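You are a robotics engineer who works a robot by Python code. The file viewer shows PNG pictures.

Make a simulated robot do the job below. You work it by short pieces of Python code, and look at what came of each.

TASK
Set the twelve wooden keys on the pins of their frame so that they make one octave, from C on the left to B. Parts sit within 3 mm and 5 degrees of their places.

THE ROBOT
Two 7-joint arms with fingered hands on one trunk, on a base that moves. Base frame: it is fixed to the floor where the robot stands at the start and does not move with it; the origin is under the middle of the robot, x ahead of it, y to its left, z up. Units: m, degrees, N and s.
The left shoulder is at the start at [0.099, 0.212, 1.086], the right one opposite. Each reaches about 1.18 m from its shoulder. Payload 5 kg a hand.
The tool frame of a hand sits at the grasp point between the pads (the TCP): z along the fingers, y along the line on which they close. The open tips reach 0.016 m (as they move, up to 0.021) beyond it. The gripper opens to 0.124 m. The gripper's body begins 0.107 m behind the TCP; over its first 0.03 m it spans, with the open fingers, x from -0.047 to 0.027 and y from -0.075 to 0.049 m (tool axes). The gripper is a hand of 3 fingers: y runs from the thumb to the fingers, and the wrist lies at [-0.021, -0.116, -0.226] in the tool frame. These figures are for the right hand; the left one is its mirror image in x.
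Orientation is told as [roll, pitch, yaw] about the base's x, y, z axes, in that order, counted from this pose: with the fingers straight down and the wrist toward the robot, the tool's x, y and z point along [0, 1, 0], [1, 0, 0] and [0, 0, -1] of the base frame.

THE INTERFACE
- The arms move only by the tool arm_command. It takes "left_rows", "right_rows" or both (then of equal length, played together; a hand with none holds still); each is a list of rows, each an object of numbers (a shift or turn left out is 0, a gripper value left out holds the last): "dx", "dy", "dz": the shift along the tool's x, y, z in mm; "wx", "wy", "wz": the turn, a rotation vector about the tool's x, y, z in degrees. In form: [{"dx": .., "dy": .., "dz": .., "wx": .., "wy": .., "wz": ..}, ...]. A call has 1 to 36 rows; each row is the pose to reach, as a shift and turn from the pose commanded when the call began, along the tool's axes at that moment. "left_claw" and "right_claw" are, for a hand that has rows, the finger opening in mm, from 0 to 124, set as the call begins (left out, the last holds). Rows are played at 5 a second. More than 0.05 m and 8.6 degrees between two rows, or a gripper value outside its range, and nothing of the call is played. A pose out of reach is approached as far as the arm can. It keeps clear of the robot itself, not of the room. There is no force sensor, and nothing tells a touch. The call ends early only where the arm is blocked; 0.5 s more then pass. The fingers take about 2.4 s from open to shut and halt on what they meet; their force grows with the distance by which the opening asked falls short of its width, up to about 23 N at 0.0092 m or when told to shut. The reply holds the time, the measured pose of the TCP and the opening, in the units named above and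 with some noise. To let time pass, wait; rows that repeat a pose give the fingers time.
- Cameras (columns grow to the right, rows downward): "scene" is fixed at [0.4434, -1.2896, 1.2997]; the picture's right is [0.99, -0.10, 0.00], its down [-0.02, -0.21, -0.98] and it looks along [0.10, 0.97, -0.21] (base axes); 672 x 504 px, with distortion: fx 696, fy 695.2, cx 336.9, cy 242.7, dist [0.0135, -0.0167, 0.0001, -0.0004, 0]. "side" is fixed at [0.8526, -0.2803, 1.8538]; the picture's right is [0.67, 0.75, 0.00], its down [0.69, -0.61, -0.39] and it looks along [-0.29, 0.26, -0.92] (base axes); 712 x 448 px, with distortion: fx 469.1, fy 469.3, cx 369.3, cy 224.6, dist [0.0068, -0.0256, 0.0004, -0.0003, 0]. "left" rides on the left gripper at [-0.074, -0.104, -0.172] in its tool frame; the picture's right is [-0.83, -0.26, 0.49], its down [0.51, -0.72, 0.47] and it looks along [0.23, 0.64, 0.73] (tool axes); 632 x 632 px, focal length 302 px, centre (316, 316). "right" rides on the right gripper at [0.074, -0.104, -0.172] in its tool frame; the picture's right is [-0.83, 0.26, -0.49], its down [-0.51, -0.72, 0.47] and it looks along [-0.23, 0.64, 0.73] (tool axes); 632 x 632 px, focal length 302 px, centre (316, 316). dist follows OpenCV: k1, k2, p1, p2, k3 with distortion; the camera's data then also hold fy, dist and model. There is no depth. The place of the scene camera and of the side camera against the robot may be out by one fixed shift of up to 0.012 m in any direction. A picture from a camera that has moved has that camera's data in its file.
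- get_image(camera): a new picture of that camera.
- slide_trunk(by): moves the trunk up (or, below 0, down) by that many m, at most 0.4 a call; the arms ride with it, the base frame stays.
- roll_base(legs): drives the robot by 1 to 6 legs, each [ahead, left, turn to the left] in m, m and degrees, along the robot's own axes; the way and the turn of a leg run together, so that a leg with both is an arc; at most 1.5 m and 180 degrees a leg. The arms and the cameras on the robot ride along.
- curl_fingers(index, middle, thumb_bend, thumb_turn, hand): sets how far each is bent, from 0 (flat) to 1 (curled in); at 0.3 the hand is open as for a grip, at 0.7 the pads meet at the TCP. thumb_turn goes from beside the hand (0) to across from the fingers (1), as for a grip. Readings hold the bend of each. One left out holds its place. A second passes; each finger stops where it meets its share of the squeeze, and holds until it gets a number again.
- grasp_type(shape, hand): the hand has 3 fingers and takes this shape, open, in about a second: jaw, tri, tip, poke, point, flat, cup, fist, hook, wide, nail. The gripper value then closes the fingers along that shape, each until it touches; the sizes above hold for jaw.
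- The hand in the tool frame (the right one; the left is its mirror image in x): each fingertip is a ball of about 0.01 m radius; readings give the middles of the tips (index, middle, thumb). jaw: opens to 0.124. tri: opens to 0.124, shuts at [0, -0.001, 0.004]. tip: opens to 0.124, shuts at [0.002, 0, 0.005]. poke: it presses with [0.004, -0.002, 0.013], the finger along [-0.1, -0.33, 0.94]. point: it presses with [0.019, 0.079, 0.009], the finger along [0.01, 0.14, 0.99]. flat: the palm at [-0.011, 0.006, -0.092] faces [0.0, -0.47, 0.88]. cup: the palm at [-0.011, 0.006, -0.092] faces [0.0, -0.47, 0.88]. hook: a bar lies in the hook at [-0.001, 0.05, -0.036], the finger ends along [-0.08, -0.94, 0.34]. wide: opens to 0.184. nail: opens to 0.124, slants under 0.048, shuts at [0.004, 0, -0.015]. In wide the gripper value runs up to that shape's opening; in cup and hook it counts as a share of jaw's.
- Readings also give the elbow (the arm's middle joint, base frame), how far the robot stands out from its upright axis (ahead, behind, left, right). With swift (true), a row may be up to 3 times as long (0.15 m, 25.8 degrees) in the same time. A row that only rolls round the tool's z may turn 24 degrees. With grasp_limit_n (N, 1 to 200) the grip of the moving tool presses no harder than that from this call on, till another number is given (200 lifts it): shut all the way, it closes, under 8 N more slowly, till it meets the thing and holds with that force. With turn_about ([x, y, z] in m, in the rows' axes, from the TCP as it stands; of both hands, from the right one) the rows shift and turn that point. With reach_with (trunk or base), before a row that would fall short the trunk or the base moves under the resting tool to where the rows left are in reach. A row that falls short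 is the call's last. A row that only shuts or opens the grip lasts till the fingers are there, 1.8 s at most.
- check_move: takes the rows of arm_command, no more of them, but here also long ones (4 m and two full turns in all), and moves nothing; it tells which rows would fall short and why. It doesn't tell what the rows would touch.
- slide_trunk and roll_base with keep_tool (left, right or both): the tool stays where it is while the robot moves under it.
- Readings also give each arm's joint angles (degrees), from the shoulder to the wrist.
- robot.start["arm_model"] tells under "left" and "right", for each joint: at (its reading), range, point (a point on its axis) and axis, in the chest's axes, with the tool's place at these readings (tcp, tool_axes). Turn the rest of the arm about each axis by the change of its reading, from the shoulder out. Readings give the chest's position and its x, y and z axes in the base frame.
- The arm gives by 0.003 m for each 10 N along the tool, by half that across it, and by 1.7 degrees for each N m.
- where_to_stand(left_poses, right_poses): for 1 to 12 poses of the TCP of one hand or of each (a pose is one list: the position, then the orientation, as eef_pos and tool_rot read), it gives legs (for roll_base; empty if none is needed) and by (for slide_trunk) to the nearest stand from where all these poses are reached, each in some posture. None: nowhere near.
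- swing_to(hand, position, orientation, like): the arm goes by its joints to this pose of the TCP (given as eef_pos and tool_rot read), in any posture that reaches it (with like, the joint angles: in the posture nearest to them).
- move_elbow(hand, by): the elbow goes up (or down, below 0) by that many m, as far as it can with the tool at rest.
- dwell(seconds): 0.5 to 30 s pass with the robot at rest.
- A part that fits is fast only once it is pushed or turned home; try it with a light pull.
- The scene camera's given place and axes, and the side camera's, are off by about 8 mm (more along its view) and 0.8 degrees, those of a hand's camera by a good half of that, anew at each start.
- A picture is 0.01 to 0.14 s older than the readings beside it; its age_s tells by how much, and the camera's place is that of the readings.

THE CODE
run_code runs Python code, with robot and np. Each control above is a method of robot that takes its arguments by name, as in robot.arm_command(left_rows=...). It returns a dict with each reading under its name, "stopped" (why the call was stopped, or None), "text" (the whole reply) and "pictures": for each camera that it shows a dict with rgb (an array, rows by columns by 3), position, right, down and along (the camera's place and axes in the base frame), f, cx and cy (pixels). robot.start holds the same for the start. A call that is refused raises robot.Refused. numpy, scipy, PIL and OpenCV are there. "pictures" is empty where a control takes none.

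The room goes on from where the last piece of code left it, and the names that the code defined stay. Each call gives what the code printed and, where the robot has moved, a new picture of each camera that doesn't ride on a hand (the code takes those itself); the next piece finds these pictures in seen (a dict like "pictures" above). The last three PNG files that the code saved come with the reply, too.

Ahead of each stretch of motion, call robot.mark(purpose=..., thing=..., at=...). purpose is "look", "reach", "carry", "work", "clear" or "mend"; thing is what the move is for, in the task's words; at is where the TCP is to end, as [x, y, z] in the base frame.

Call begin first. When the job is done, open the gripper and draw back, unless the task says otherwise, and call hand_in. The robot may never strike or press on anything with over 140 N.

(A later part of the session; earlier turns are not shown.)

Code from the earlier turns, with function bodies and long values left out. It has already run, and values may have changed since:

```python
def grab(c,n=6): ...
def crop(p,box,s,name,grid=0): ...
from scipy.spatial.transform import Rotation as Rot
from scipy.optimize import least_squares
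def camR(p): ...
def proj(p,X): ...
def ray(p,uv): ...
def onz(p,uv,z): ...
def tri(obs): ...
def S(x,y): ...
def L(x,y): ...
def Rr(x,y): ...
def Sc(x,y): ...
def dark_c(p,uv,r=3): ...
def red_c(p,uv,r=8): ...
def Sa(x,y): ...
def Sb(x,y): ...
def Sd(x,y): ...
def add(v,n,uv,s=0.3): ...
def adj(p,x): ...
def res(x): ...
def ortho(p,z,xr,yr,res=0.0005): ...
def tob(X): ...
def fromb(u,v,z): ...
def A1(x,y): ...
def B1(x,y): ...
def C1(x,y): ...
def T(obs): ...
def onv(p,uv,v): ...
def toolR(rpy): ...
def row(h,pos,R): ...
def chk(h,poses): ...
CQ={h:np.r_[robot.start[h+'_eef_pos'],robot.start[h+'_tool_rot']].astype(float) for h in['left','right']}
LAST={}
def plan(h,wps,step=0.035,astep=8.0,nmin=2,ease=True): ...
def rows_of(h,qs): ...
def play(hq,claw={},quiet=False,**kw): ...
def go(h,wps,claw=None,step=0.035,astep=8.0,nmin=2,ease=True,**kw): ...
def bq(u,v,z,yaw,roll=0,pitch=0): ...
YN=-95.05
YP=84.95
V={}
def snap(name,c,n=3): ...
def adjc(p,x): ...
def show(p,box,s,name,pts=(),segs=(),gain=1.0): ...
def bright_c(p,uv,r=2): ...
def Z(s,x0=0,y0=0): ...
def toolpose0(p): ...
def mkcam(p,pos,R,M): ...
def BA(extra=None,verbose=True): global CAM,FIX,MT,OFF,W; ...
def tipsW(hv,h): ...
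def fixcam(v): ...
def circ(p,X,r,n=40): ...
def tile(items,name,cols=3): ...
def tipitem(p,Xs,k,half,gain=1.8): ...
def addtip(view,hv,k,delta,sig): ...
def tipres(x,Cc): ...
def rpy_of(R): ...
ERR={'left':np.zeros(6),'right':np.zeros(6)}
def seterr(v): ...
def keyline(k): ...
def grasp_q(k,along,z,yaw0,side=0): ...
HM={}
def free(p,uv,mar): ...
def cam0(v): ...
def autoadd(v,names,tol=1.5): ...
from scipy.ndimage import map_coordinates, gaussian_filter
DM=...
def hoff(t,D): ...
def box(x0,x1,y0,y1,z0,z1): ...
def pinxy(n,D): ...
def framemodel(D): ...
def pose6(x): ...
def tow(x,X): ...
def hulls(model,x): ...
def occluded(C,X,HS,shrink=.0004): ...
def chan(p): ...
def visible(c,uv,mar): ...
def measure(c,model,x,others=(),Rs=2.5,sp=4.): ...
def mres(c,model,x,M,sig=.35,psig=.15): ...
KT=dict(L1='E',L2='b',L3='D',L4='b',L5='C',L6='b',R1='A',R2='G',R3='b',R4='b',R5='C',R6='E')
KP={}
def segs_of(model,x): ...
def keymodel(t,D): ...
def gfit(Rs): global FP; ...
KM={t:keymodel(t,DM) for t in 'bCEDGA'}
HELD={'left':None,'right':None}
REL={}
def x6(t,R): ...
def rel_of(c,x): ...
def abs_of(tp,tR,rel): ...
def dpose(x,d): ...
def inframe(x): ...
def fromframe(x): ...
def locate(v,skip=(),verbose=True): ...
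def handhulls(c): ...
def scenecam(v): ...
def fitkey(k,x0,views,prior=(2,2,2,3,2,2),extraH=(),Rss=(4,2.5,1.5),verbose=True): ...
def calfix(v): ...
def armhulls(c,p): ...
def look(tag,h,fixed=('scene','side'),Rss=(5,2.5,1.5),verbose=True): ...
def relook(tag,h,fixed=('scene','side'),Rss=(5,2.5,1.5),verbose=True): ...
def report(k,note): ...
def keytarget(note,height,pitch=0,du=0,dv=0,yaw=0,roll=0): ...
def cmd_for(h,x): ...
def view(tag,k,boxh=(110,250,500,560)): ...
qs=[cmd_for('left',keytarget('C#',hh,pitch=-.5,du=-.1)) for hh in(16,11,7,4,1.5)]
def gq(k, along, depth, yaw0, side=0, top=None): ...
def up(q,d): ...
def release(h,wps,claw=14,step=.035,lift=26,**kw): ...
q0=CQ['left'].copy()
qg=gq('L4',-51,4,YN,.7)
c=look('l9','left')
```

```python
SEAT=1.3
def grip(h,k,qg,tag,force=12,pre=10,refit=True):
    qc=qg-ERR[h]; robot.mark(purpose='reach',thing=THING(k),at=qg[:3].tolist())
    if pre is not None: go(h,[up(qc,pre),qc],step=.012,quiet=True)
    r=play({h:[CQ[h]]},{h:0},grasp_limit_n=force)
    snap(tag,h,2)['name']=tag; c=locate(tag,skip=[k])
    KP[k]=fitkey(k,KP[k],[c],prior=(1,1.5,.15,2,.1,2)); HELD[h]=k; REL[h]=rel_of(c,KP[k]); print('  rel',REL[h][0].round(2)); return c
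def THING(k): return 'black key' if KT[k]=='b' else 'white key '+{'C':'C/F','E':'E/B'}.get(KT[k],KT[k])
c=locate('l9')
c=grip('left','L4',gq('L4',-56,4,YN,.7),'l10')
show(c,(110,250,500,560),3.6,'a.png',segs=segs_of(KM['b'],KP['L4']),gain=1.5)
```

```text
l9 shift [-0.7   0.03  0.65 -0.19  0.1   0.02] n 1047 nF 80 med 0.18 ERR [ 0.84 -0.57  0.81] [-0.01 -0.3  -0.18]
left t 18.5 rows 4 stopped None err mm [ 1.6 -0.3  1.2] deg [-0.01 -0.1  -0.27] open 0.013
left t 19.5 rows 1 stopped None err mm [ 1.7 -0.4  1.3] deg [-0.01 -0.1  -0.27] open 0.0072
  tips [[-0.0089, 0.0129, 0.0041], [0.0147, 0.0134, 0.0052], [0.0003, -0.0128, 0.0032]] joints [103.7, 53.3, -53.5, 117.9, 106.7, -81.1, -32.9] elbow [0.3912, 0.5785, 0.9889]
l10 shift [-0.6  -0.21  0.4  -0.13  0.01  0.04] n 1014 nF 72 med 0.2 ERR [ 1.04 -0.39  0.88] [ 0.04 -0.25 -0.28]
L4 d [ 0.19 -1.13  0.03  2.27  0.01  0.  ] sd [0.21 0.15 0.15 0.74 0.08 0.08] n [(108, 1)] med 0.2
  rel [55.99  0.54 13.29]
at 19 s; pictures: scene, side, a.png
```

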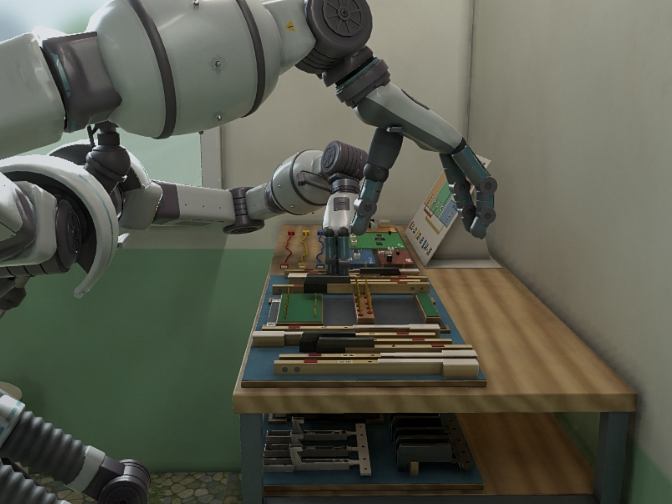

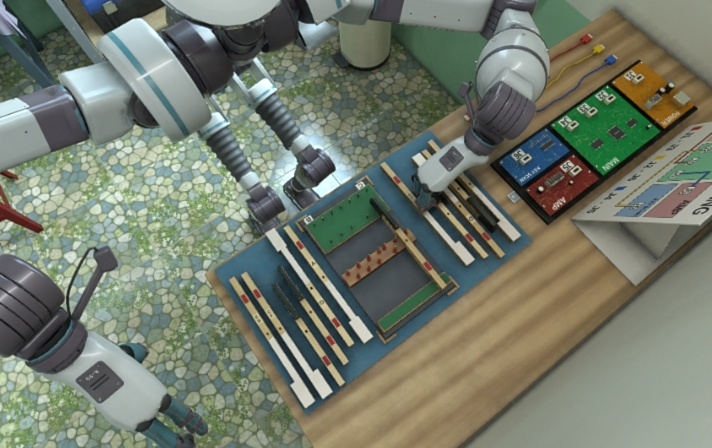

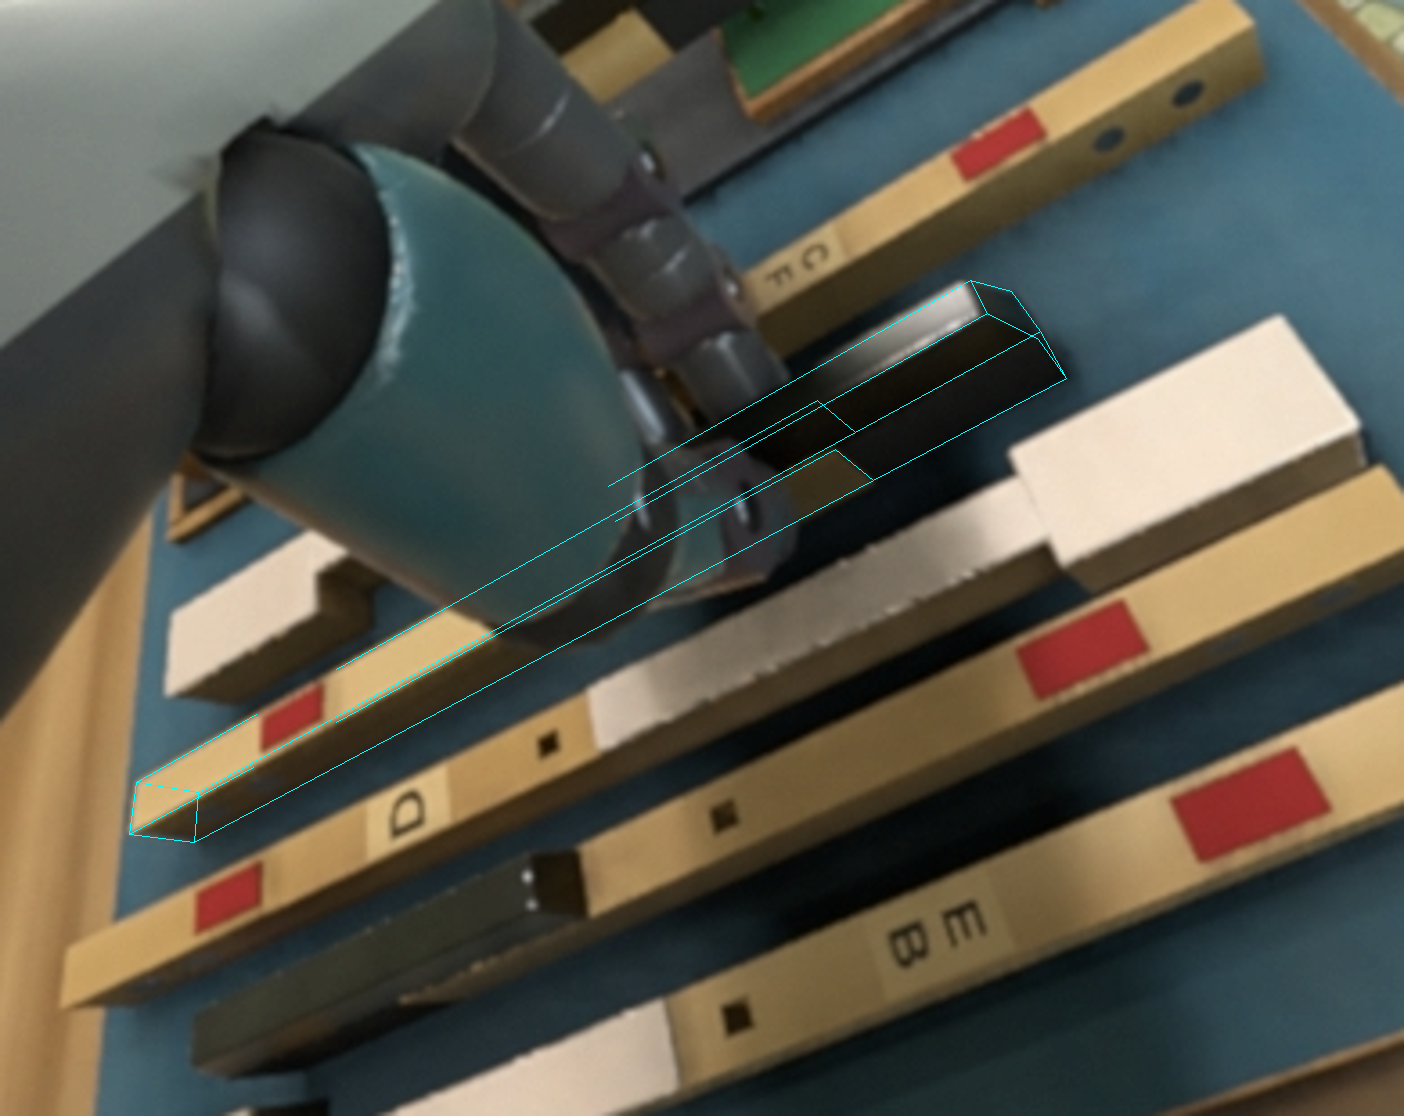

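```python
def carry(h,note,hover=37,high=52,pitch=0,mid=None,step=.03):
    k=HELD[h]; q0=CQ[h].copy(); qe=cmd_for(h,keytarget(note,hover,pitch)); zt=qe[2]+(high-hover)/1000
    robot.mark(purpose='carry',thing=THING(k),at=cmd_for(h,keytarget(note,8,pitch))[:3].tolist())
    a=q0+(qe-q0)*.08; a[2]=zt-.006; b=q0+(qe-q0)*.9; b[2]=zt
    if abs(qe[5]-q0[5])>90: a[5]=q0[5]+(qe[5]-q0[5])*.02; b[5]=q0[5]+(qe[5]-q0[5])*.97
    wps=[up(q0,22),a]+(mid or [])+[b,qe]
    qs=plan(h,wps,step=step); qs=np.r_[[up(q0,4)],qs]
    return play({h:qs},quiet=True)
r=carry('left','F#',pitch=-1)
look('l11','left',Rss=(9,5,2.5,1.5)); report('L4','F#'); view('l11','L4')
```

```text
left t 22.3 rows 12 stopped None err mm [ 1.9 -1.5 -0.1] deg [0.17 0.06 0.14] open 0.0049
l11 shift [-0.74  1.16 -0.46  0.    0.14  0.16] n 573 nF 163 med 0.21 ERR [ 1.36 -0.39 -0.36] [0.03 0.1  0.21]
L4 d [ 0.11 -0.57 -0.95  0.08  0.25 -0.16] sd [0.38 0.24 0.29 0.92 0.34 0.23] n [(65, 0), (39, 0), (3, 1)] med 0.63
  moved in hand [-0.22 -1.7  -0.42 -0.24  0.6   0.96]  hand-only [17.62 -8.83 54.41  0.01 -0.65  1.61]
  key in frame [17.75 -9.4  53.45  0.1  -0.39  1.45]
  F#: hole bottom off [-0.07 -1.08 35.31] front off [-0.03 -3.54 34.63] rear off [-0.11  2.   36.15] rpy [ 0.1  -0.39  1.45]
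at 22 s; pictures: scene, side, a.png, b.png
```

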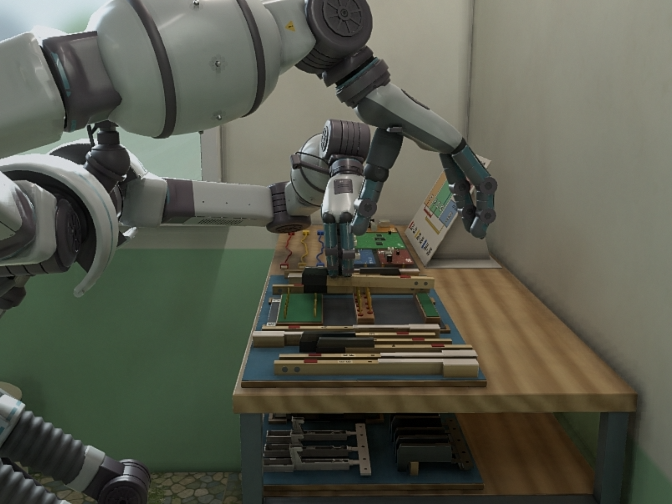

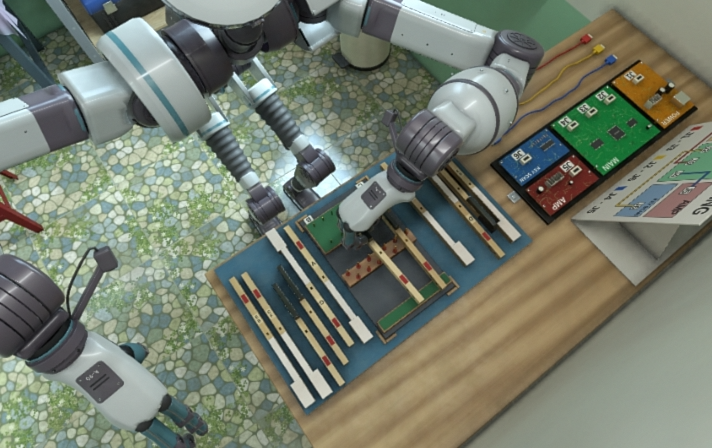

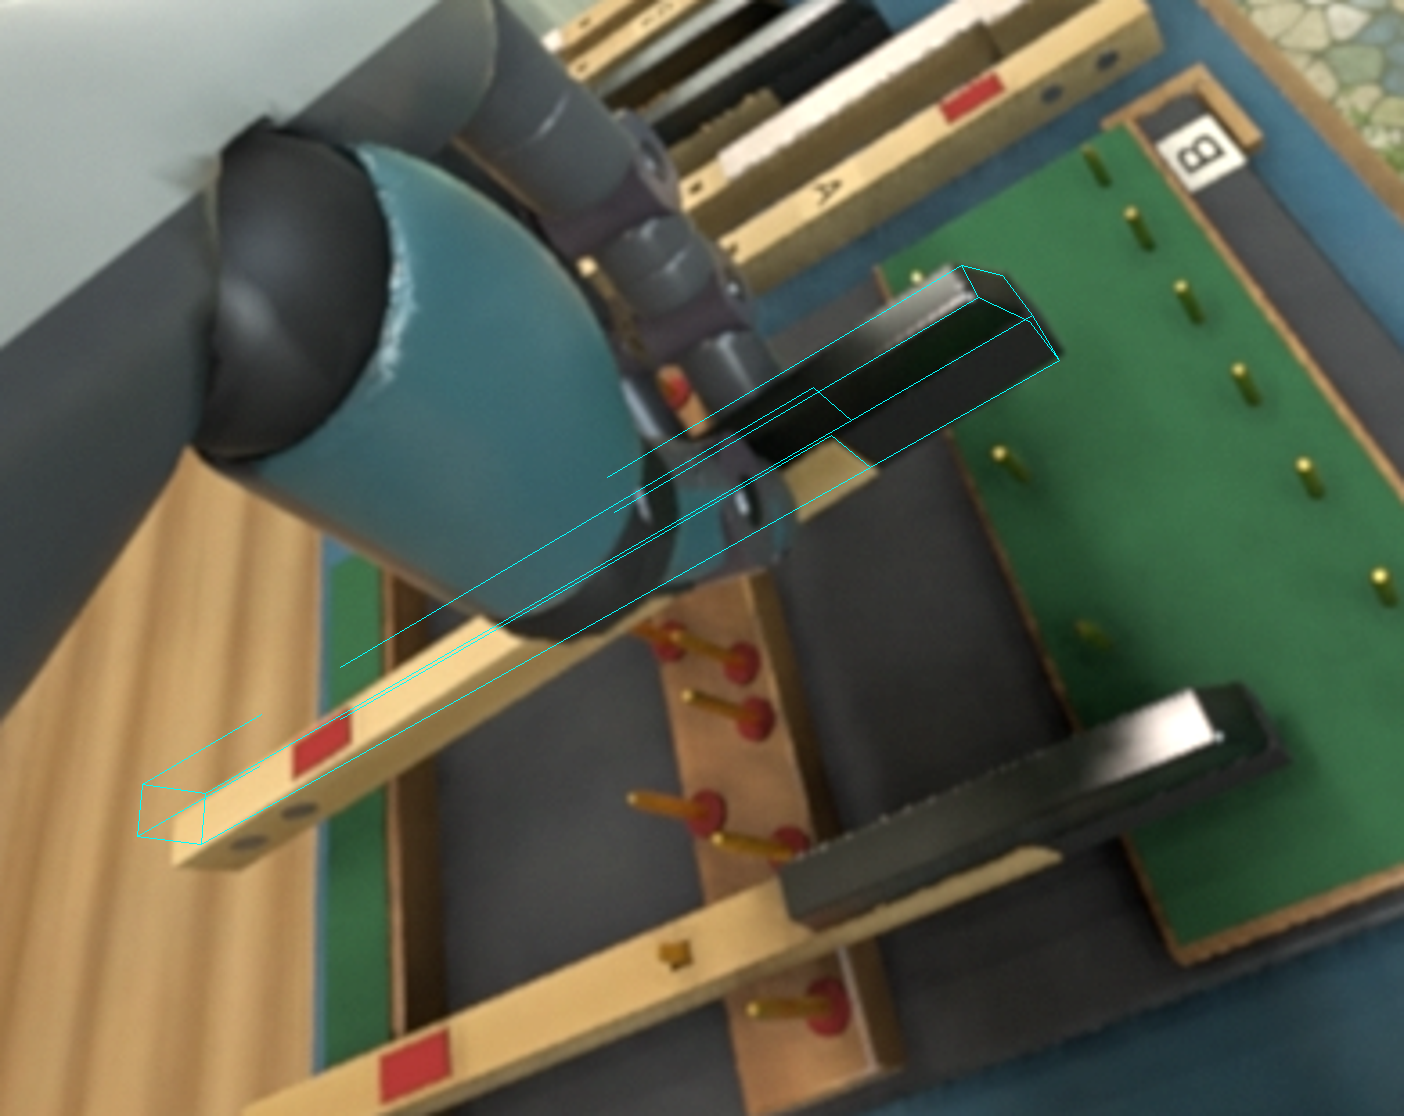

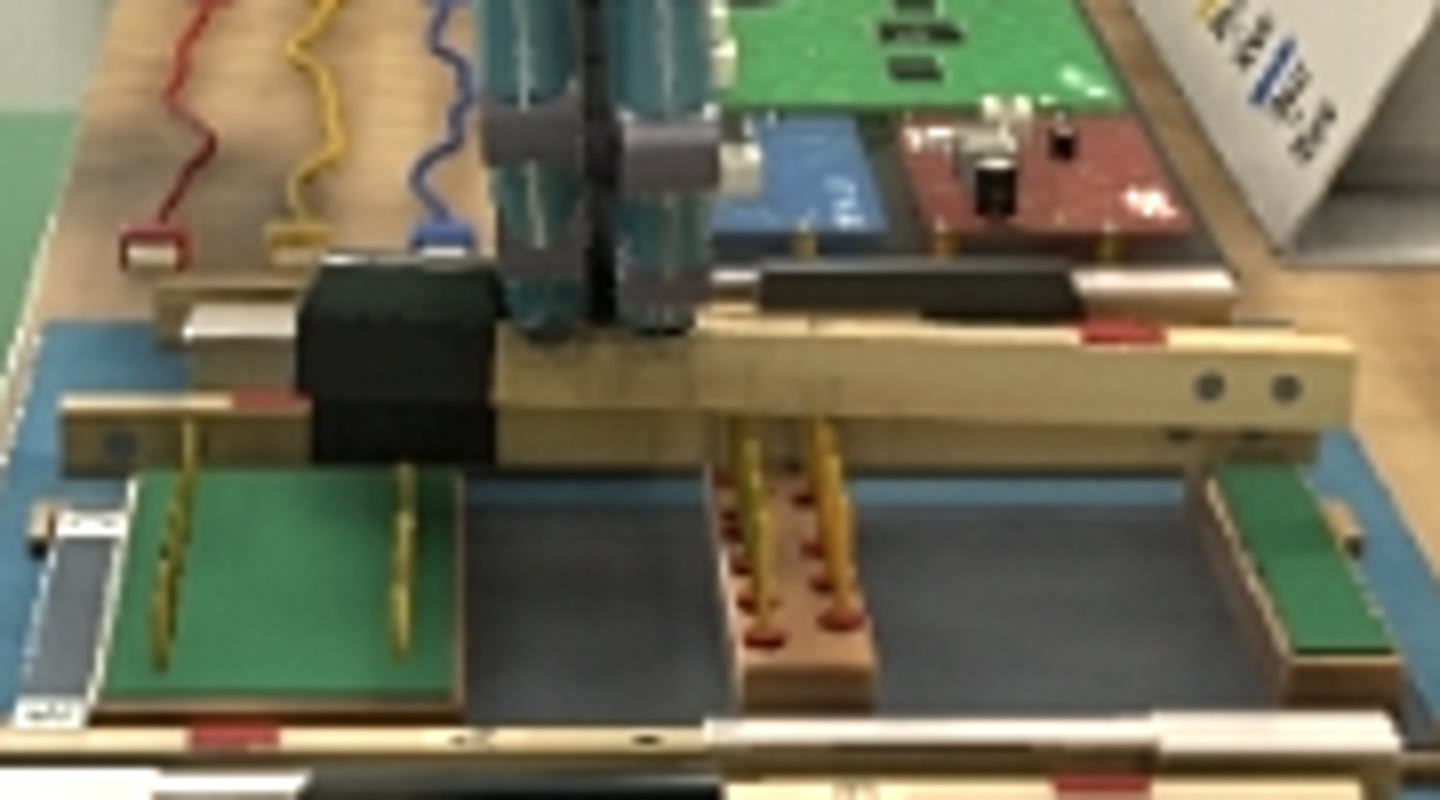

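```python
import warnings; warnings.filterwarnings('ignore')
def coarse(k,h,c,g,fixed):
    md=KM[KT[k]]; t,R=pose6(g); piv=R.T@(c['tp']*1000+c['tR']@[0,0,4.5]-t)
    Es=[e for e in md['E'] if e[4]>=.6]; vd=lambda cc: R.T@(cc['position']*1000-t)
    data=[]
    for cc in [c]+fixed:
        a=V[cc['name']]['rgb'].astype(float); G=np.sqrt(sum(gaussian_filter(a[...,i],1.,order=o)**2 for i in range(3) for o in[(0,1),(1,0)]))
        G=gaussian_filter(np.minimum(G,25),.7); red=gaussian_filter(((a[...,0]-a[...,1])/(a[...,0]+a[...,1]+20)>.27)*1.,2.5 if cc is c else 1.5)
        pts=np.concatenate([e[0]+np.outer(np.linspace(.05,.95,max(2,int(np.linalg.norm(e[1]-e[0])/4))),e[1]-e[0]) for e in Es if max(e[2]@(vd(cc)-e[0]),e[3]@(vd(cc)-e[0]))>0])
        data.append((cc,G,red,pts))
    best=[]
    for pi in np.arange(-8,12,.5):
        for ya in np.arange(-8,8.1,.5):
            for ro in(-3,0,3):
                Rd=Rot.from_euler('xyz',[ro,pi,ya],degrees=True).as_matrix(); R2=R@Rd; t2=t+R@piv-R2@piv; sc=0
                for cc,G,red,pts in data:
                    uv=proj(cc,(np.r_[pts,[md['pts'][1][1]]]@R2.T+t2)/1000); iu=uv.round().astype(int).clip(0,[G.shape[1]-1,G.shape[0]-1])
                    ok=(HM[h][iu[:,1],iu[:,0]]==0) if cc is c else np.ones(len(iu),bool)
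                    sc+=(1 if cc is c else .4)*(G[iu[:-1,1],iu[:-1,0]][ok[:-1]].mean()+(5*red[iu[-1,1],iu[-1,0]] if ok[-1] else 2.5))
                best.append((sc,ro,pi,ya,x6(t2,R2)))
    best.sort(key=lambda b:-b[0]); print('  coarse',[np.round(b[:4],1).tolist() for b in best[:2]]); return best[0][4]
def relook(tag,h,fixed=('scene','side'),Rss=(4,2.5,1.5),verbose=True,search=False):
    k=HELD[h]; c=locate(tag,verbose=not k)
    if not k: return c
    g=abs_of(c['tp'],c['tR'],REL[h]); fx=[scenecam(tag+f) for f in fixed]; g1=coarse(k,h,c,g,fx) if search else g
    xh=fitkey(k,g1,[c],prior=(1,1,1,3,2,2),Rss=Rss,verbose=False); REL[h]=rel_of(c,xh); c=locate(tag); xh=abs_of(c['tp'],c['tR'],REL[h])
    x=fitkey(k,xh,[c]+fx,extraH=armhulls(c,V[tag]),Rss=(3,2,1.5),verbose=verbose)
    t0,R0_=pose6(g); t1,R1=pose6(x); print('  moved in hand',x6(R0_.T@(t1-t0),R0_.T@R1).round(2),' hand-only',inframe(xh).round(2))
    REL[h]=rel_of(c,x); KP[k]=x; print('  key in frame',inframe(x).round(2)); return c
def look(tag,h,fixed=('scene','side'),**kw):
    snap(tag,h,2)['name']=tag
    for f in fixed: snap(tag+f,f,3)['name']=tag+f
    return relook(tag,h,fixed,**kw)
relook('l11','left',search=True); report('L4','F#'); view('l11','L4')
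```

```text
coarse [[36.2, 3.0, 2.5, 2.5], [35.7, 3.0, 3.0, 2.5]]
l11 shift [-0.72  1.15 -0.48  0.    0.15  0.16] n 578 nF 167 med 0.21 ERR [ 1.37 -0.39 -0.37] [0.02 0.1  0.21]
L4 d [-0.19  0.37  0.56  0.05  0.09 -0.05] sd [0.13 0.11 0.15 0.49 0.11 0.08] n [(124, 1), (66, 1), (30, 2)] med 0.23
  moved in hand [-1.1   4.51 -2.05  1.4   3.14  1.31]  hand-only [16.74 -5.26 50.83  1.45  2.65  2.81]
  key in frame [16.56 -4.91 51.41  1.49  2.74  2.76]
  F#: hole bottom off [-2.28  3.8  33.29] front off [-2.05 -0.9  37.96] rear off [-2.56  9.67 27.45] rpy [1.49 2.74 2.76]
at 22 s; pictures: a.png, b.png
```

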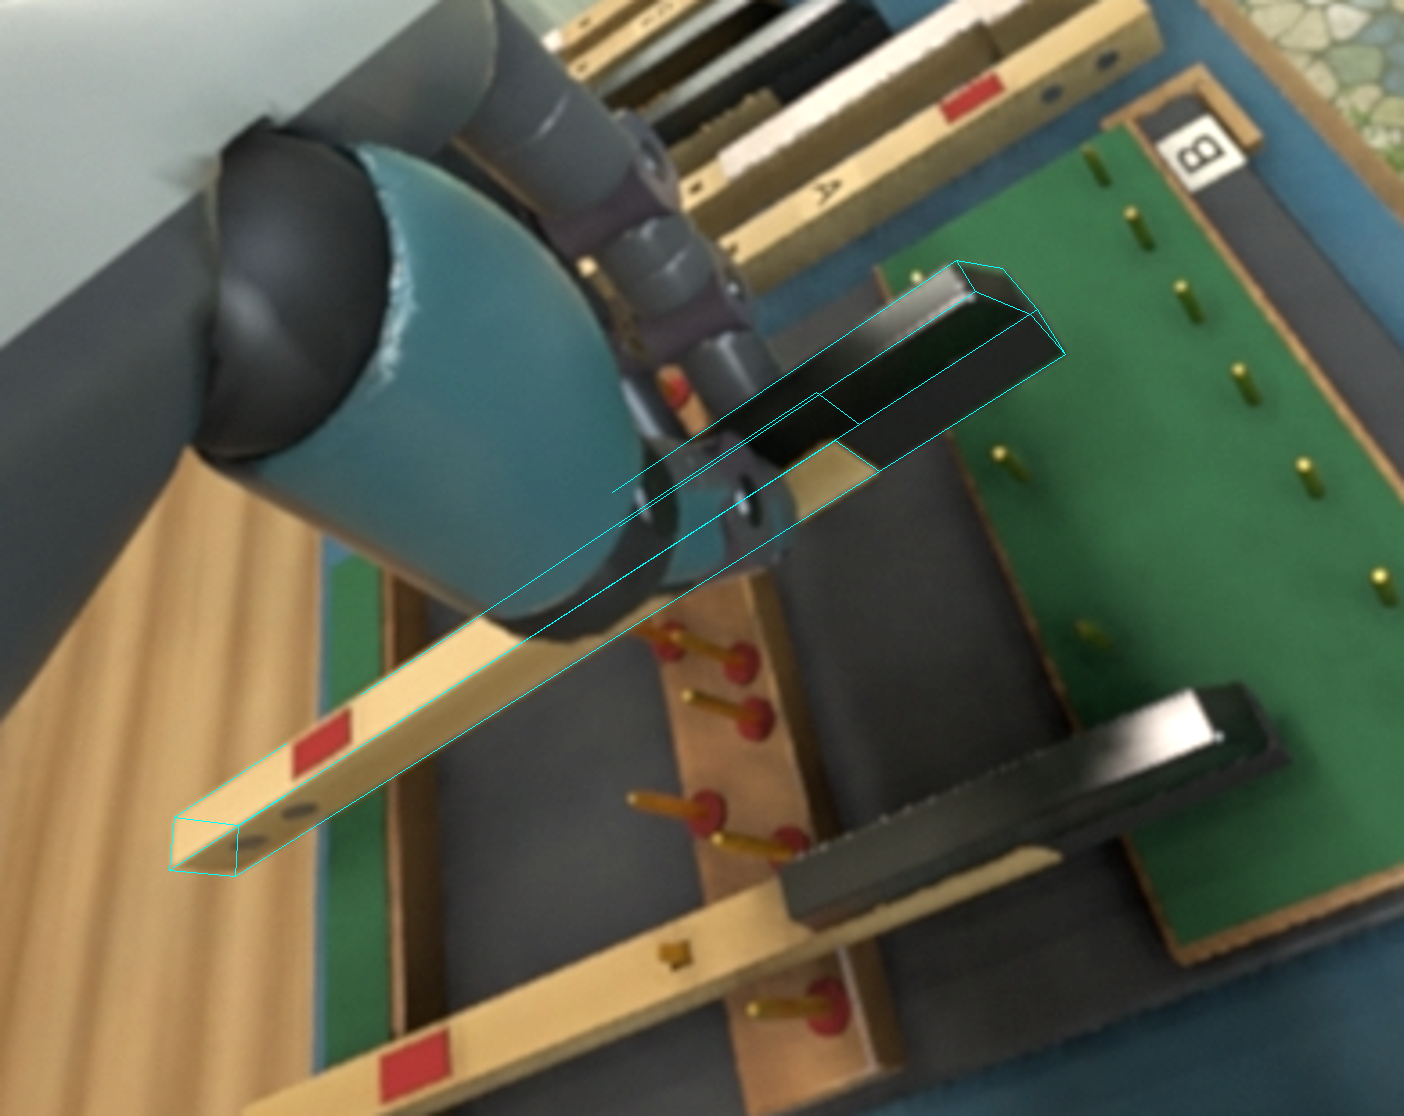

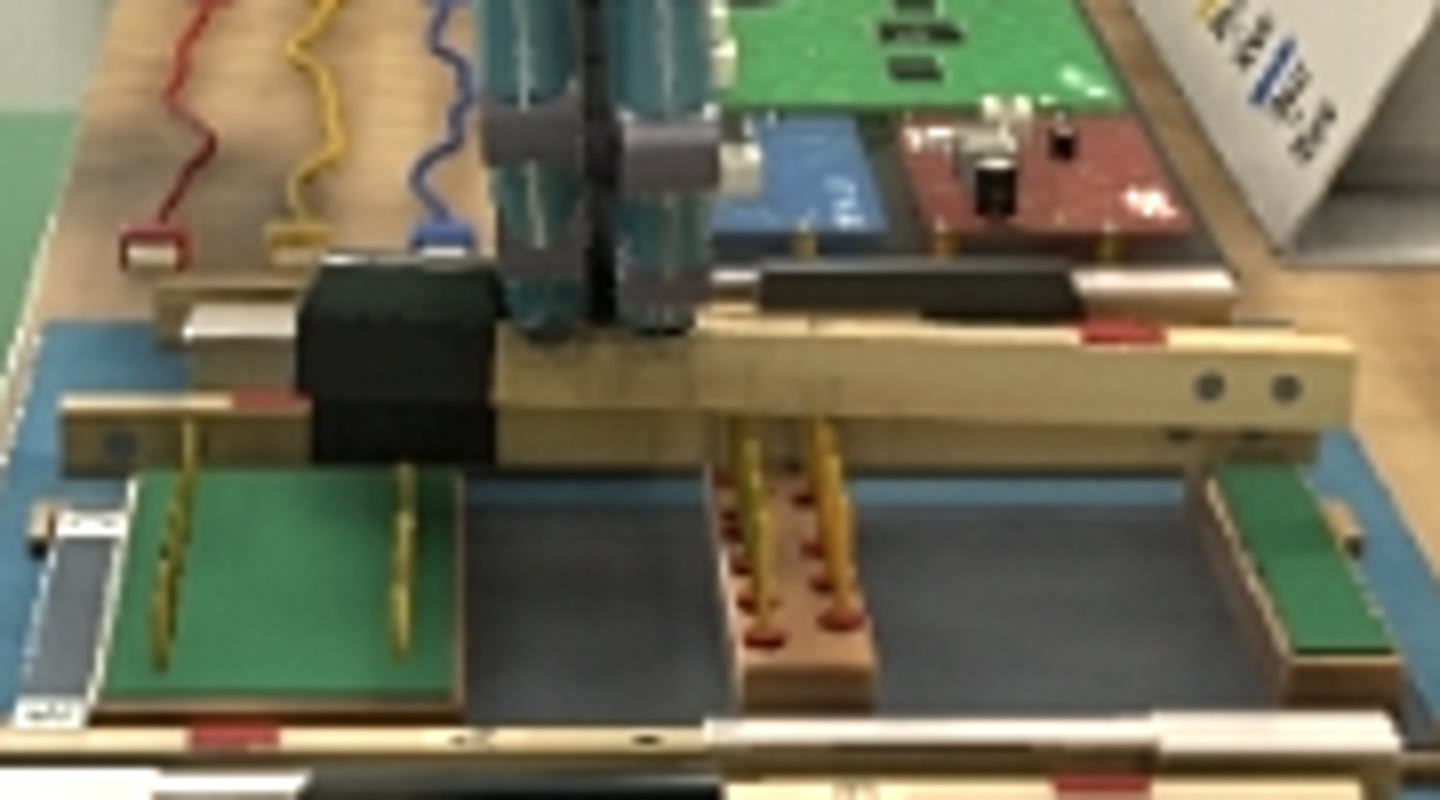

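```python
def align(h,note,height=33,pitch=-1,**kw):
    q=cmd_for(h,keytarget(note,height,pitch,**kw)); return play({h:[up(q,1.2)*.7+CQ[h]*.3,q]},quiet=True)
align('left','F#',32.5)
look('l12','left',search=True); report('L4','F#')
```

```text
left t 23.2 rows 2 stopped None err mm [ 2.5 -1.8  1. ] deg [-0.03 -0.21  0.15] open 0.0049
  coarse [[39.6, 0.0, 0.5, 0.0], [39.0, 0.0, 0.0, 0.0]]
l12 shift [-1.31  0.88 -0.18 -0.15 -0.1   0.07] n 568 nF 179 med 0.23 ERR [ 1.39 -1.08  0.22] [ 0.12 -0.33  0.17]
L4 d [ 0.16 -0.17 -0.24  0.35 -0.06  0.05] sd [0.12 0.1  0.14 0.45 0.11 0.07] n [(127, 1), (72, 1), (45, 2)] med 0.25
  moved in hand [ 0.21 -0.17 -0.69 -0.02 -0.07  0.27]  hand-only [17.79 -9.09 50.85 -0.8  -1.08  0.19]
  key in frame [17.95 -9.27 50.62 -0.45 -1.14  0.24]
  F#: hole bottom off [ 0.37 -1.13 32.47] front off [ 0.39 -1.53 30.53] rear off [ 0.35 -0.62 34.9 ] rpy [-0.45 -1.14  0.24]
at 23 s; pictures: scene, side
```

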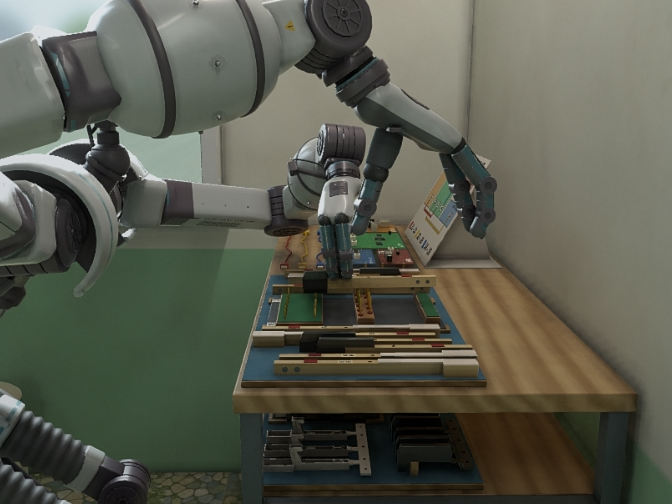

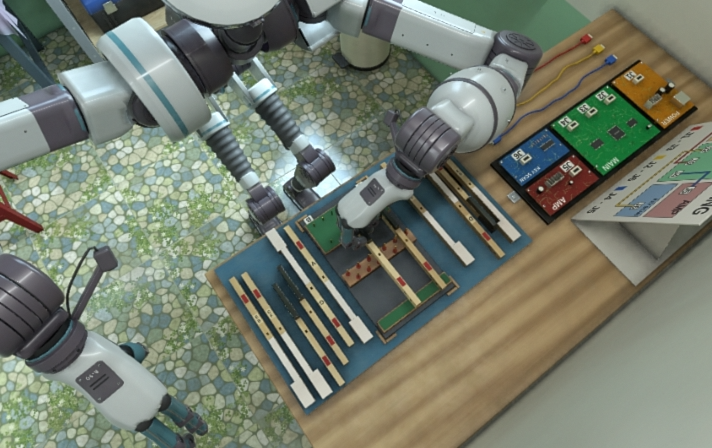

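```python
def lower(h,note,hs,pitch=-1,**kw):
    ps=pitch if np.ndim(pitch) else [pitch]*len(hs)
    return play({h:[cmd_for(h,keytarget(note,hh,p_,**kw)) for hh,p_ in zip(hs,ps)]},quiet=True)
lower('left','F#',(32,30,26,22,19))
look('l13','left'); report('L4','F#')
```

```text
left t 24.8 rows 5 stopped None err mm [ 0.5 -0.8 -0.5] deg [-0.07 -0.15  0.37] open 0.0049
l13 shift [-0.36  0.61  0.41 -0.18 -0.19  0.06] n 571 nF 177 med 0.23 ERR [ 0.96 -0.64  0.25] [ 0.21 -0.28  0.39]
L4 d [ 0.26 -0.32 -0.44  0.42 -0.06  0.06] sd [0.14 0.1  0.15 0.49 0.11 0.08] n [(119, 1), (68, 1), (34, 2)] med 0.25
  moved in hand [ 0.04 -0.05 -0.13  0.13  0.18 -0.05]  hand-only [16.96 -7.38 37.58 -0.24 -0.86  0.12]
  key in frame [17.23 -7.71 37.15  0.18 -0.92  0.18]
  F#: hole bottom off [-0.42  0.63 19.  ] front off [-0.41  0.33 17.43] rear off [-0.44  1.02 20.96] rpy [ 0.18 -0.92  0.18]
at 25 s; pictures: scene, side
```

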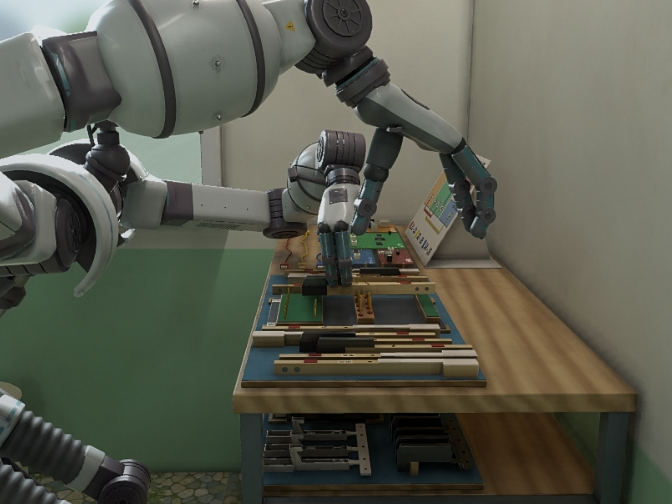

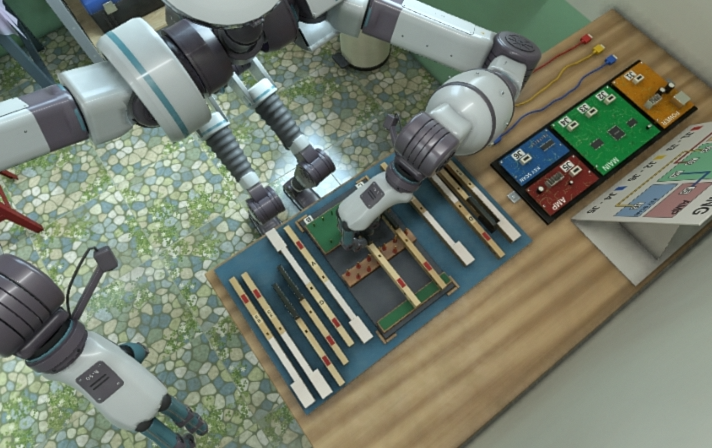

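```python
lower('left','F#',(15,11,7,4,2.5),dv=.3)
look('l14','left'); report('L4','F#')
def tryplan(h,qs):
    print(robot.check_move(**{h+'_rows':rows_of(h,qs)})['text'])
qg=gq('L5',42,4,YP); print(qg,tob(qg[:3]))
```

```text
left t 26.2 rows 5 stopped None err mm [ 2.6 -0.7  0.5] deg [-0.06  0.12  0.05] open 0.0046
l14 shift [ 0.13 -0.1   0.86 -0.12 -0.02  0.12] n 547 nF 186 med 0.21 ERR [ 2.11 -0.39  1.02] [-0.03  0.02  0.1 ]
L4 d [ 0.26 -0.36 -0.62  0.27 -0.12  0.06] sd [0.13 0.1  0.13 0.48 0.1  0.08] n [(116, 1), (67, 2), (31, 2)] med 0.21
  moved in hand [ 0.05 -0.45 -0.65 -0.81 -0.15 -0.1 ]  hand-only [18.5  -7.93 21.15 -0.78 -0.8  -0.46]
  key in frame [18.76 -8.31 20.54 -0.51 -0.92 -0.4 ]
  F#: hole bottom off [ 1.1  -0.19  2.39] front off [1.12 0.49 0.83] rear off [ 1.09 -1.04  4.35] rpy [-0.51 -0.92 -0.4 ]
[ 0.5653  0.0931  0.9121  0.      0.     85.174 ] [[-71.1488 140.8082 912.0732]]
at 26 s; pictures: scene, side
```

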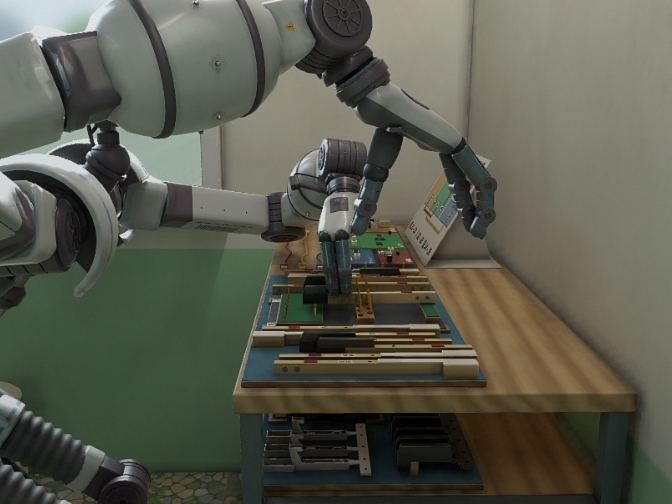

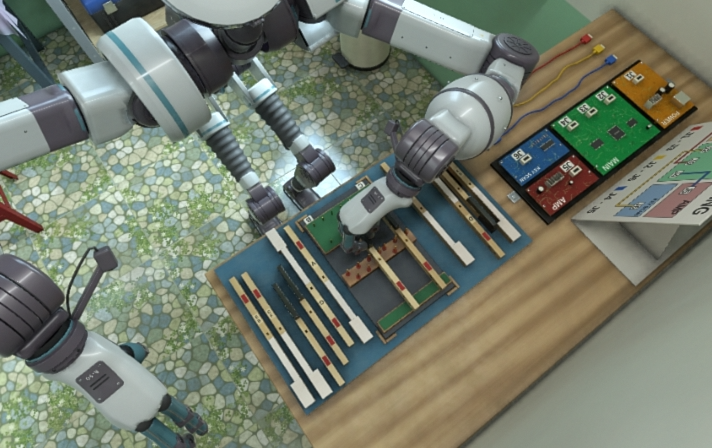

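```python
PLACED={'L6':'C#'}
def letgo(h,note,claw,hs=(0,2,12,26)):
    k=HELD[h]; q0=CQ[h].copy(); HELD[h]=None
    robot.mark(purpose='clear',thing=THING(k),at=up(q0,hs[-1])[:3].tolist())
    play({h:[up(q0,d) for d in hs]},{h:claw},quiet=True); KP[k]=keytarget(note,SEAT); PLACED[k]=note
def reach(h,k,qg,mids,hov=22,claw=None,**kw):
    robot.mark(purpose='reach',thing=THING(k),at=qg[:3].tolist())
    return go(h,list(mids)+[up(qg,hov)-ERR[h]],claw=claw,**kw)
def checkplaced(k,tag,h):
    c=CAM[tag]; KP[k]=fitkey(k,KP[k],[c,scenecam(tag+'scene'),scenecam(tag+'side')],prior=(.7,.7,2,1.5,2,1),extraH=armhulls(c,V[tag])); report(k,PLACED[k])
letgo('left','F#',15)
r=reach('left','L5',qg,[bq(-45,25,988,-70),bq(-62,105,985,20),bq(-71,138,955,78)],claw=19)
c=look('l15','left'); checkplaced('L4','l15','left'); view('l15','L5',(60,100,600,632))
```

```text
left t 28.3 rows 4 stopped None err mm [ 1.4 -2.2 -0.1] deg [-0.06  0.12  0.05] open 0.0165
Traceback (most recent call last):
  File "code32", line 13, in <module>
    r=reach('left','L5',qg,[bq(-45,25,988,-70),bq(-62,105,985,20),bq(-71,138,955,78)],claw=19)
  File "code32", line 9, in reach
    return go(h,list(mids)+[up(qg,hov)-ERR[h]],claw=claw,**kw)
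  File "code9", line 40, in go
    return play({h:plan(h,wps,step,astep,nmin,ease)},{h:claw},**kw)
  File "code9", line 28, in play
    if 'every row is in reach' not in c and not kw.pop('force',False): raise RuntimeError(c)
                                                                       ^^^^^^^^^^^^^^^^^^^^^
RuntimeError: left hand would fall short: row 24, 25 (row 24: joint 6, 7 at its end (1 is at the shoulder); short by 0.003 m and 17.0 degrees; another posture of the arm reaches the last pose; with reach_with the robot looks for a place from which the rows are in reach)
left fingertips at the last pose, as now bent (base frame): [[0.575, 0.109, 0.929], [0.55, 0.111, 0.929], [0.563, 0.074, 0.931]]
at 28 s; pictures: scene, side
```

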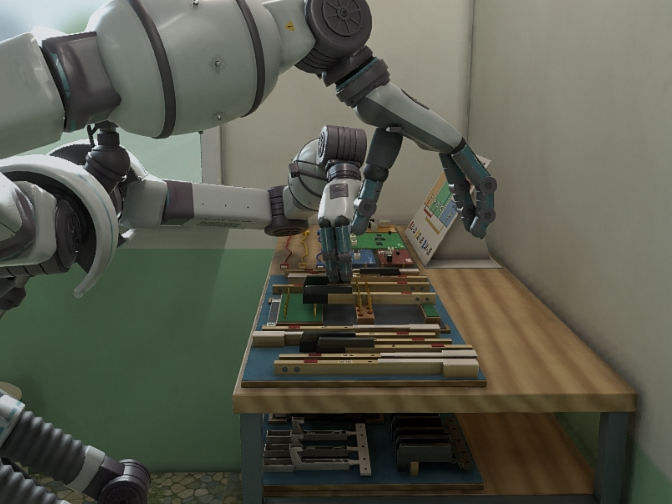

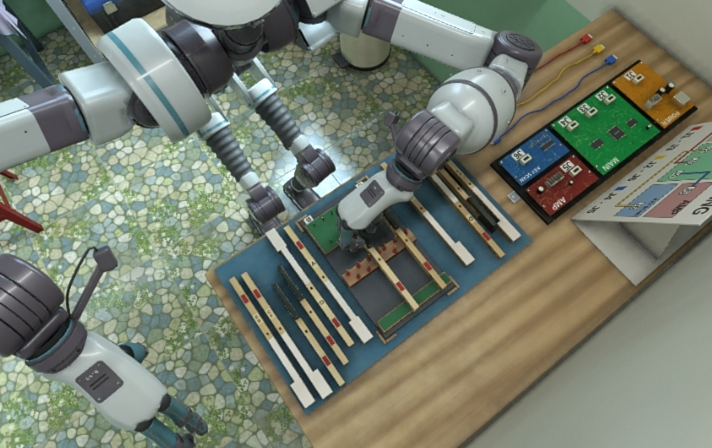

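```python
AM=robot.start['arm_model']
def fk(h,j,chest=None):
    m=AM[h]; R=np.eye(3); t=np.zeros(3); pts=[]
    for a,p,q,q0 in zip(m['axis'],m['point'],j,m['at']):
        pts.append(R@p+t); Rj=Rot.from_rotvec(np.array(a)/np.linalg.norm(a)*np.radians(q-q0)).as_matrix(); t=t+R@(np.array(p)-Rj@p); R=R@Rj
    cp,ca=chest or (np.array(LAST['chest position']),np.array(LAST['chest axes']).T)
    return cp+ca@(R@m['tcp']+t),ca@R@np.array(m['tool_axes']).T,[cp+ca@p for p in pts]
print(LAST['left_joint angles'],LAST['left_elbow'],LAST['left_eef_pos'],LAST['chest position'],LAST['chest axes']); a=fk('left',LAST['left_joint angles']); print(a[0],a[2][3],rpy_of(a[1]))
def ik(h,q,ez_,j0,chest=None):
    Rt=toolR(q[3:])
    def f(j):
        p,R,pts=fk(h,j,chest); return np.r_[(p-q[:3])*1000,Rot.from_matrix(R@Rt.T).as_rotvec(degrees=True)*3,(pts[3][2]-ez_)*100]
    s=least_squares(f,j0,method='lm'); rg=np.array(AM[h]['range']); return s.x,np.minimum(s.x-rg[:,0],rg[:,1]-s.x).min(),np.abs(s.fun).max(),fk(h,s.x,chest)[2][3]
def sweep(h,qs,ezs,j0):
    for e in ezs:
        j=np.array(j0,float); out=[]
        for q in qs:
            j,m,r,el=ik(h,q,e,j); out.append('%s m%.0f%s'%(j.round().astype(int).tolist(),m,'!' if r>1 else ''))
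        print(e,' | '.join(out),el.round(2))
sweep('left',[bq(42,5,975,YN),bq(0,80,990,0),bq(-71,141,990,YP),bq(-71,141,912,YP),bq(-53,268,912,YP)],[1.0,1.05,1.1,1.15,1.2,1.25],LAST['left_joint angles'])
sweep('left',[bq(42,-48,975,YN),bq(-30,-80,990,0),bq(-70,-120,990,YP),bq(-70,-120,912,YP)],[1.0,1.05,1.1,1.15,1.2,1.25],LAST['left_joint angles'])
sweep('left',[bq(-10,-210,925,YN)],[1.0,1.05,1.1,1.15,1.2,1.25],LAST['left_joint angles'])
```

```text
[112.5, 34.0, -59.0, 117.7, 97.9, -76.1, -17.8] [0.5055, 0.4571, 1.004] [0.5843, -0.0596, 0.9776] [0.0833, -0.0001, 1.0988] [[0.8073, 0.0001, -0.5902], [0.0, 1.0, 0.0001], [0.5902, -0.0001, 0.8073]]
[ 0.5857 -0.0592  0.9789] [0.506  0.4537 1.0072] [  4.7401  -3.0321 -97.8345]
1.0 [112, 29, -57, 103, 98, -84, -23] m31 | [112, 31, -55, 129, 55, -116, 76] m-1 | [113, 23, -58, 122, 96, -156, 184] m-41 | [113, 27, -70, 124, 88, -145, 179] m-30 | [110, 43, -65, 127, 75, -144, 157] m-29 [0.46 0.51 1.  ]
1.05 [119, 32, -67, 103, 104, -76, -24] m39 | [119, 35, -63, 129, 60, -109, 80] m6 | [119, 26, -65, 122, 98, -148, 182] m-33 | [120, 29, -77, 124, 91, -138, 179] m-23 | [119, 45, -75, 127, 80, -137, 160] m-22 [0.46 0.53 1.05]
1.1 [127, 34, -77, 103, 110, -69, -27] m41 | [126, 37, -72, 129, 64, -103, 83] m12 | [126, 28, -73, 122, 100, -141, 180] m-26 | [127, 30, -84, 124, 94, -132, 179] m-17 | [128, 46, -85, 127, 83, -130, 161] m-15 [0.46 0.53 1.1 ]
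1.15 [135, 35, -87, 103, 116, -63, -30] m35 | [134, 39, -80, 129, 67, -97, 86] m15 | [134, 30, -81, 122, 102, -134, 178] m-19 | [135, 30, -92, 124, 96, -125, 178] m-10 | [137, 46, -95, 127, 87, -123, 162] m-8 [0.45 0.53 1.15]
1.2 [143, 35, -97, 103, 123, -57, -34] m27 | [143, 40, -89, 129, 70, -90, 89] m15 | [141, 30, -89, 122, 104, -128, 176] m-13 | [142, 30, -100, 124, 99, -118, 177] m-5 | [146, 45, -105, 127, 90, -116, 162] m-1 [0.44 0.53 1.2 ]
1.25 [151, 33, -108, 103, 131, -51, -39] m19 | [151, 39, -99, 129, 73, -83, 91] m15 | [149, 30, -97, 122, 106, -121, 174] m-6 | [149, 28, -107, 124, 101, -111, 176] m-4 | [154, 43, -115, 127, 93, -109, 162] m6 [0.43 0.51 1.25]
1.0 [113, 23, -58, 102, 95, -83, -20] m32 | [114, 10, -61, 122, 50, -124, 86] m-9 | [113, -9, -63, 99, 91, -156, 196] m-41 | [114, -5, -74, 101, 89, -145, 192] m-30 [0.57 0.14 1.  ]
1.05 [120, 27, -68, 102, 101, -75, -21] m40 | [120, 13, -67, 122, 56, -118, 92] m-3 | [120, -6, -69, 99, 276, -211, 374] m-202 | [121, -3, -79, 101, 274, -222, 372] m-200 [0.57 0.15 1.05]
1.1 [127, 29, -77, 102, 107, -68, -23] m42 | [126, 16, -73, 122, 61, -112, 96] m3 | [127, -4, -75, 99, 101, -141, 193] m-26 | [127, -2, -85, 101, 98, -131, 191] m-19 [0.58 0.16 1.1 ]
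1.15 [134, 30, -86, 102, 113, -62, -25] m36 | [133, 17, -79, 122, 66, -106, 99] m9 | [133, -3, -81, 99, 104, -134, 190] m-19 | [134, -2, -91, 101, 103, -124, 189] m-17 [0.57 0.16 1.15]
1.2 [142, 29, -96, 102, 121, -56, -29] m28 | [140, 18, -85, 122, 70, -100, 102] m15 | [140, -2, -87, 99, 108, -128, 188] m-16 | [140, -2, -96, 101, 107, -118, 187] m-15 [0.56 0.16 1.2 ]
1.25 [149, 28, -106, 102, 129, -50, -34] m21 | [147, 18, -91, 122, 73, -93, 104] m22 | [146, -2, -93, 99, 112, -121, 185] m-13 | [147, -4, -102, 101, 112, -111, 184] m-12 [0.55 0.15 1.25]
1.0 [114, 10, -69, 101, 86, -74, -8] m33 [0.57 0.26 1.  ]
1.05 [121, 12, -76, 101, 92, -67, -8] m35 [0.57 0.28 1.05]
1.1 [127, 13, -84, 101, 97, -60, -9] m36 [0.57 0.29 1.1 ]
1.15 [134, 14, -91, 101, 104, -53, -10] m36 [0.57 0.29 1.15]
1.2 [141, 13, -98, 101, 111, -46, -13] m29 [0.56 0.29 1.2 ]
1.25 [147, 12, -106, 101, 120, -40, -17] m23 [0.55 0.28 1.25]
at 28 s; pictures: none, as the robot has not moved
```

```python
def ikb(h,q,j0,chest=None,wel=0,ez_=1.2):
    Rt=toolR(q[3:]); rg=np.array(AM[h]['range']); mid=rg.mean(1); half=(rg[:,1]-rg[:,0])/2
    def f(j):
        p,R,pts=fk(h,j,chest); m=half-np.abs(j-mid)
        return np.r_[(p-q[:3])*3000,Rot.from_matrix(R@Rt.T).as_rotvec(degrees=True)*10,3*np.exp(np.clip(-m/12,-20,5)),wel*(pts[3][2]-ez_)]
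    s=least_squares(f,j0,method='lm',max_nfev=600); m=(half-np.abs(s.x-mid)).min(); return s.x,m,np.abs(s.fun[:6]).max(),fk(h,s.x,chest)[2][3]
rng=np.random.default_rng(0)
def allsol(h,q,chest=None,n=14):
    rg=np.array(AM[h]['range']); out=[]
    for i in range(n):
        j,m,r,el=ikb(h,q,rng.uniform(rg[:,0]*.9,rg[:,1]*.9),chest)
        if r<5 and m>-8 and not any(np.abs(j-o[0]).max()<10 for o in out): out.append((j,m,el))
    for j,m,el in sorted(out,key=lambda o:-o[1]): print('   ',j.round().astype(int).tolist(),'m%.0f'%m,el.round(2))
for nm,h,q in [('L5 left +85','left',bq(-71,141,912,YP)),('L1 left +85','left',bq(-53,268,912,YP)),('L2 left +85','left',bq(39,239,925,YP)),('F left +85','left',bq(42,5,955,YP)),('C left +85','left',bq(42,75,955,YP)),
   ('R1 right -95','right',bq(-70,-120,912,YN)),('R5 right -95','right',bq(-33,-249,912,YN)),('A right -95','right',bq(42,-48,955,YN)),('R1 left +85','left',bq(-70,-120,912,YP))]:
    print(nm); allsol(h,q)
```

```text
L5 left +85
    [158, 25, -116, 124, -75, 103, -6] m12 [0.49 0.39 1.31]
    [-29, 152, 71, 124, 102, -109, 175] m-5 [0.5  0.4  1.26]
L1 left +85
    [159, 41, -121, 127, 94, -105, 162] m10 [0.43 0.5  1.28]
    [159, 41, -121, 127, -86, 105, -18] m10 [0.43 0.5  1.28]
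    [-19, 140, 57, 127, 95, -103, 161] m7 [0.43 0.5  1.29]
    [70, -28, 1, 127, 92, 120, -157] m-5 [ 0.37 -0.02  0.76]
L2 left +85
    [158, 33, -121, 112, -85, 103, -26] m12 [0.47 0.44 1.29]
    [-27, 145, 65, 112, -88, 108, -25] m2 [0.47 0.46 1.26]
    [-27, 145, 65, 112, 92, -108, 155] m2 [0.47 0.46 1.26]
F left +85
    [160, 6, -118, 97, 112, -101, 162] m10 [0.51 0.23 1.34]
C left +85
R1 right -95
    [159, 34, -118, 129, -74, 105, -1] m10 [ 0.46 -0.46  1.3 ]
    [-24, 144, 65, 129, -75, 107, 0] m3 [ 0.46 -0.46  1.28]
    [168, 29, -129, 129, 110, -95, 176] m-4 [ 0.43 -0.42  1.36]
R5 right -95
    [74, -26, 11, 129, -91, -117, 22] m-3 [ 0.39 -0.01  0.76]
A right -95
    [160, 23, -119, 108, -72, 105, -13] m10 [ 0.48 -0.37  1.32]
    [162, 22, -122, 108, 110, -103, 166] m6 [ 0.48 -0.36  1.34]
    [-29, 153, 71, 108, -77, 114, -11] m-6 [ 0.5  -0.4   1.26]
R1 left +85
at 28 s; pictures: none, as the robot has not moved
```

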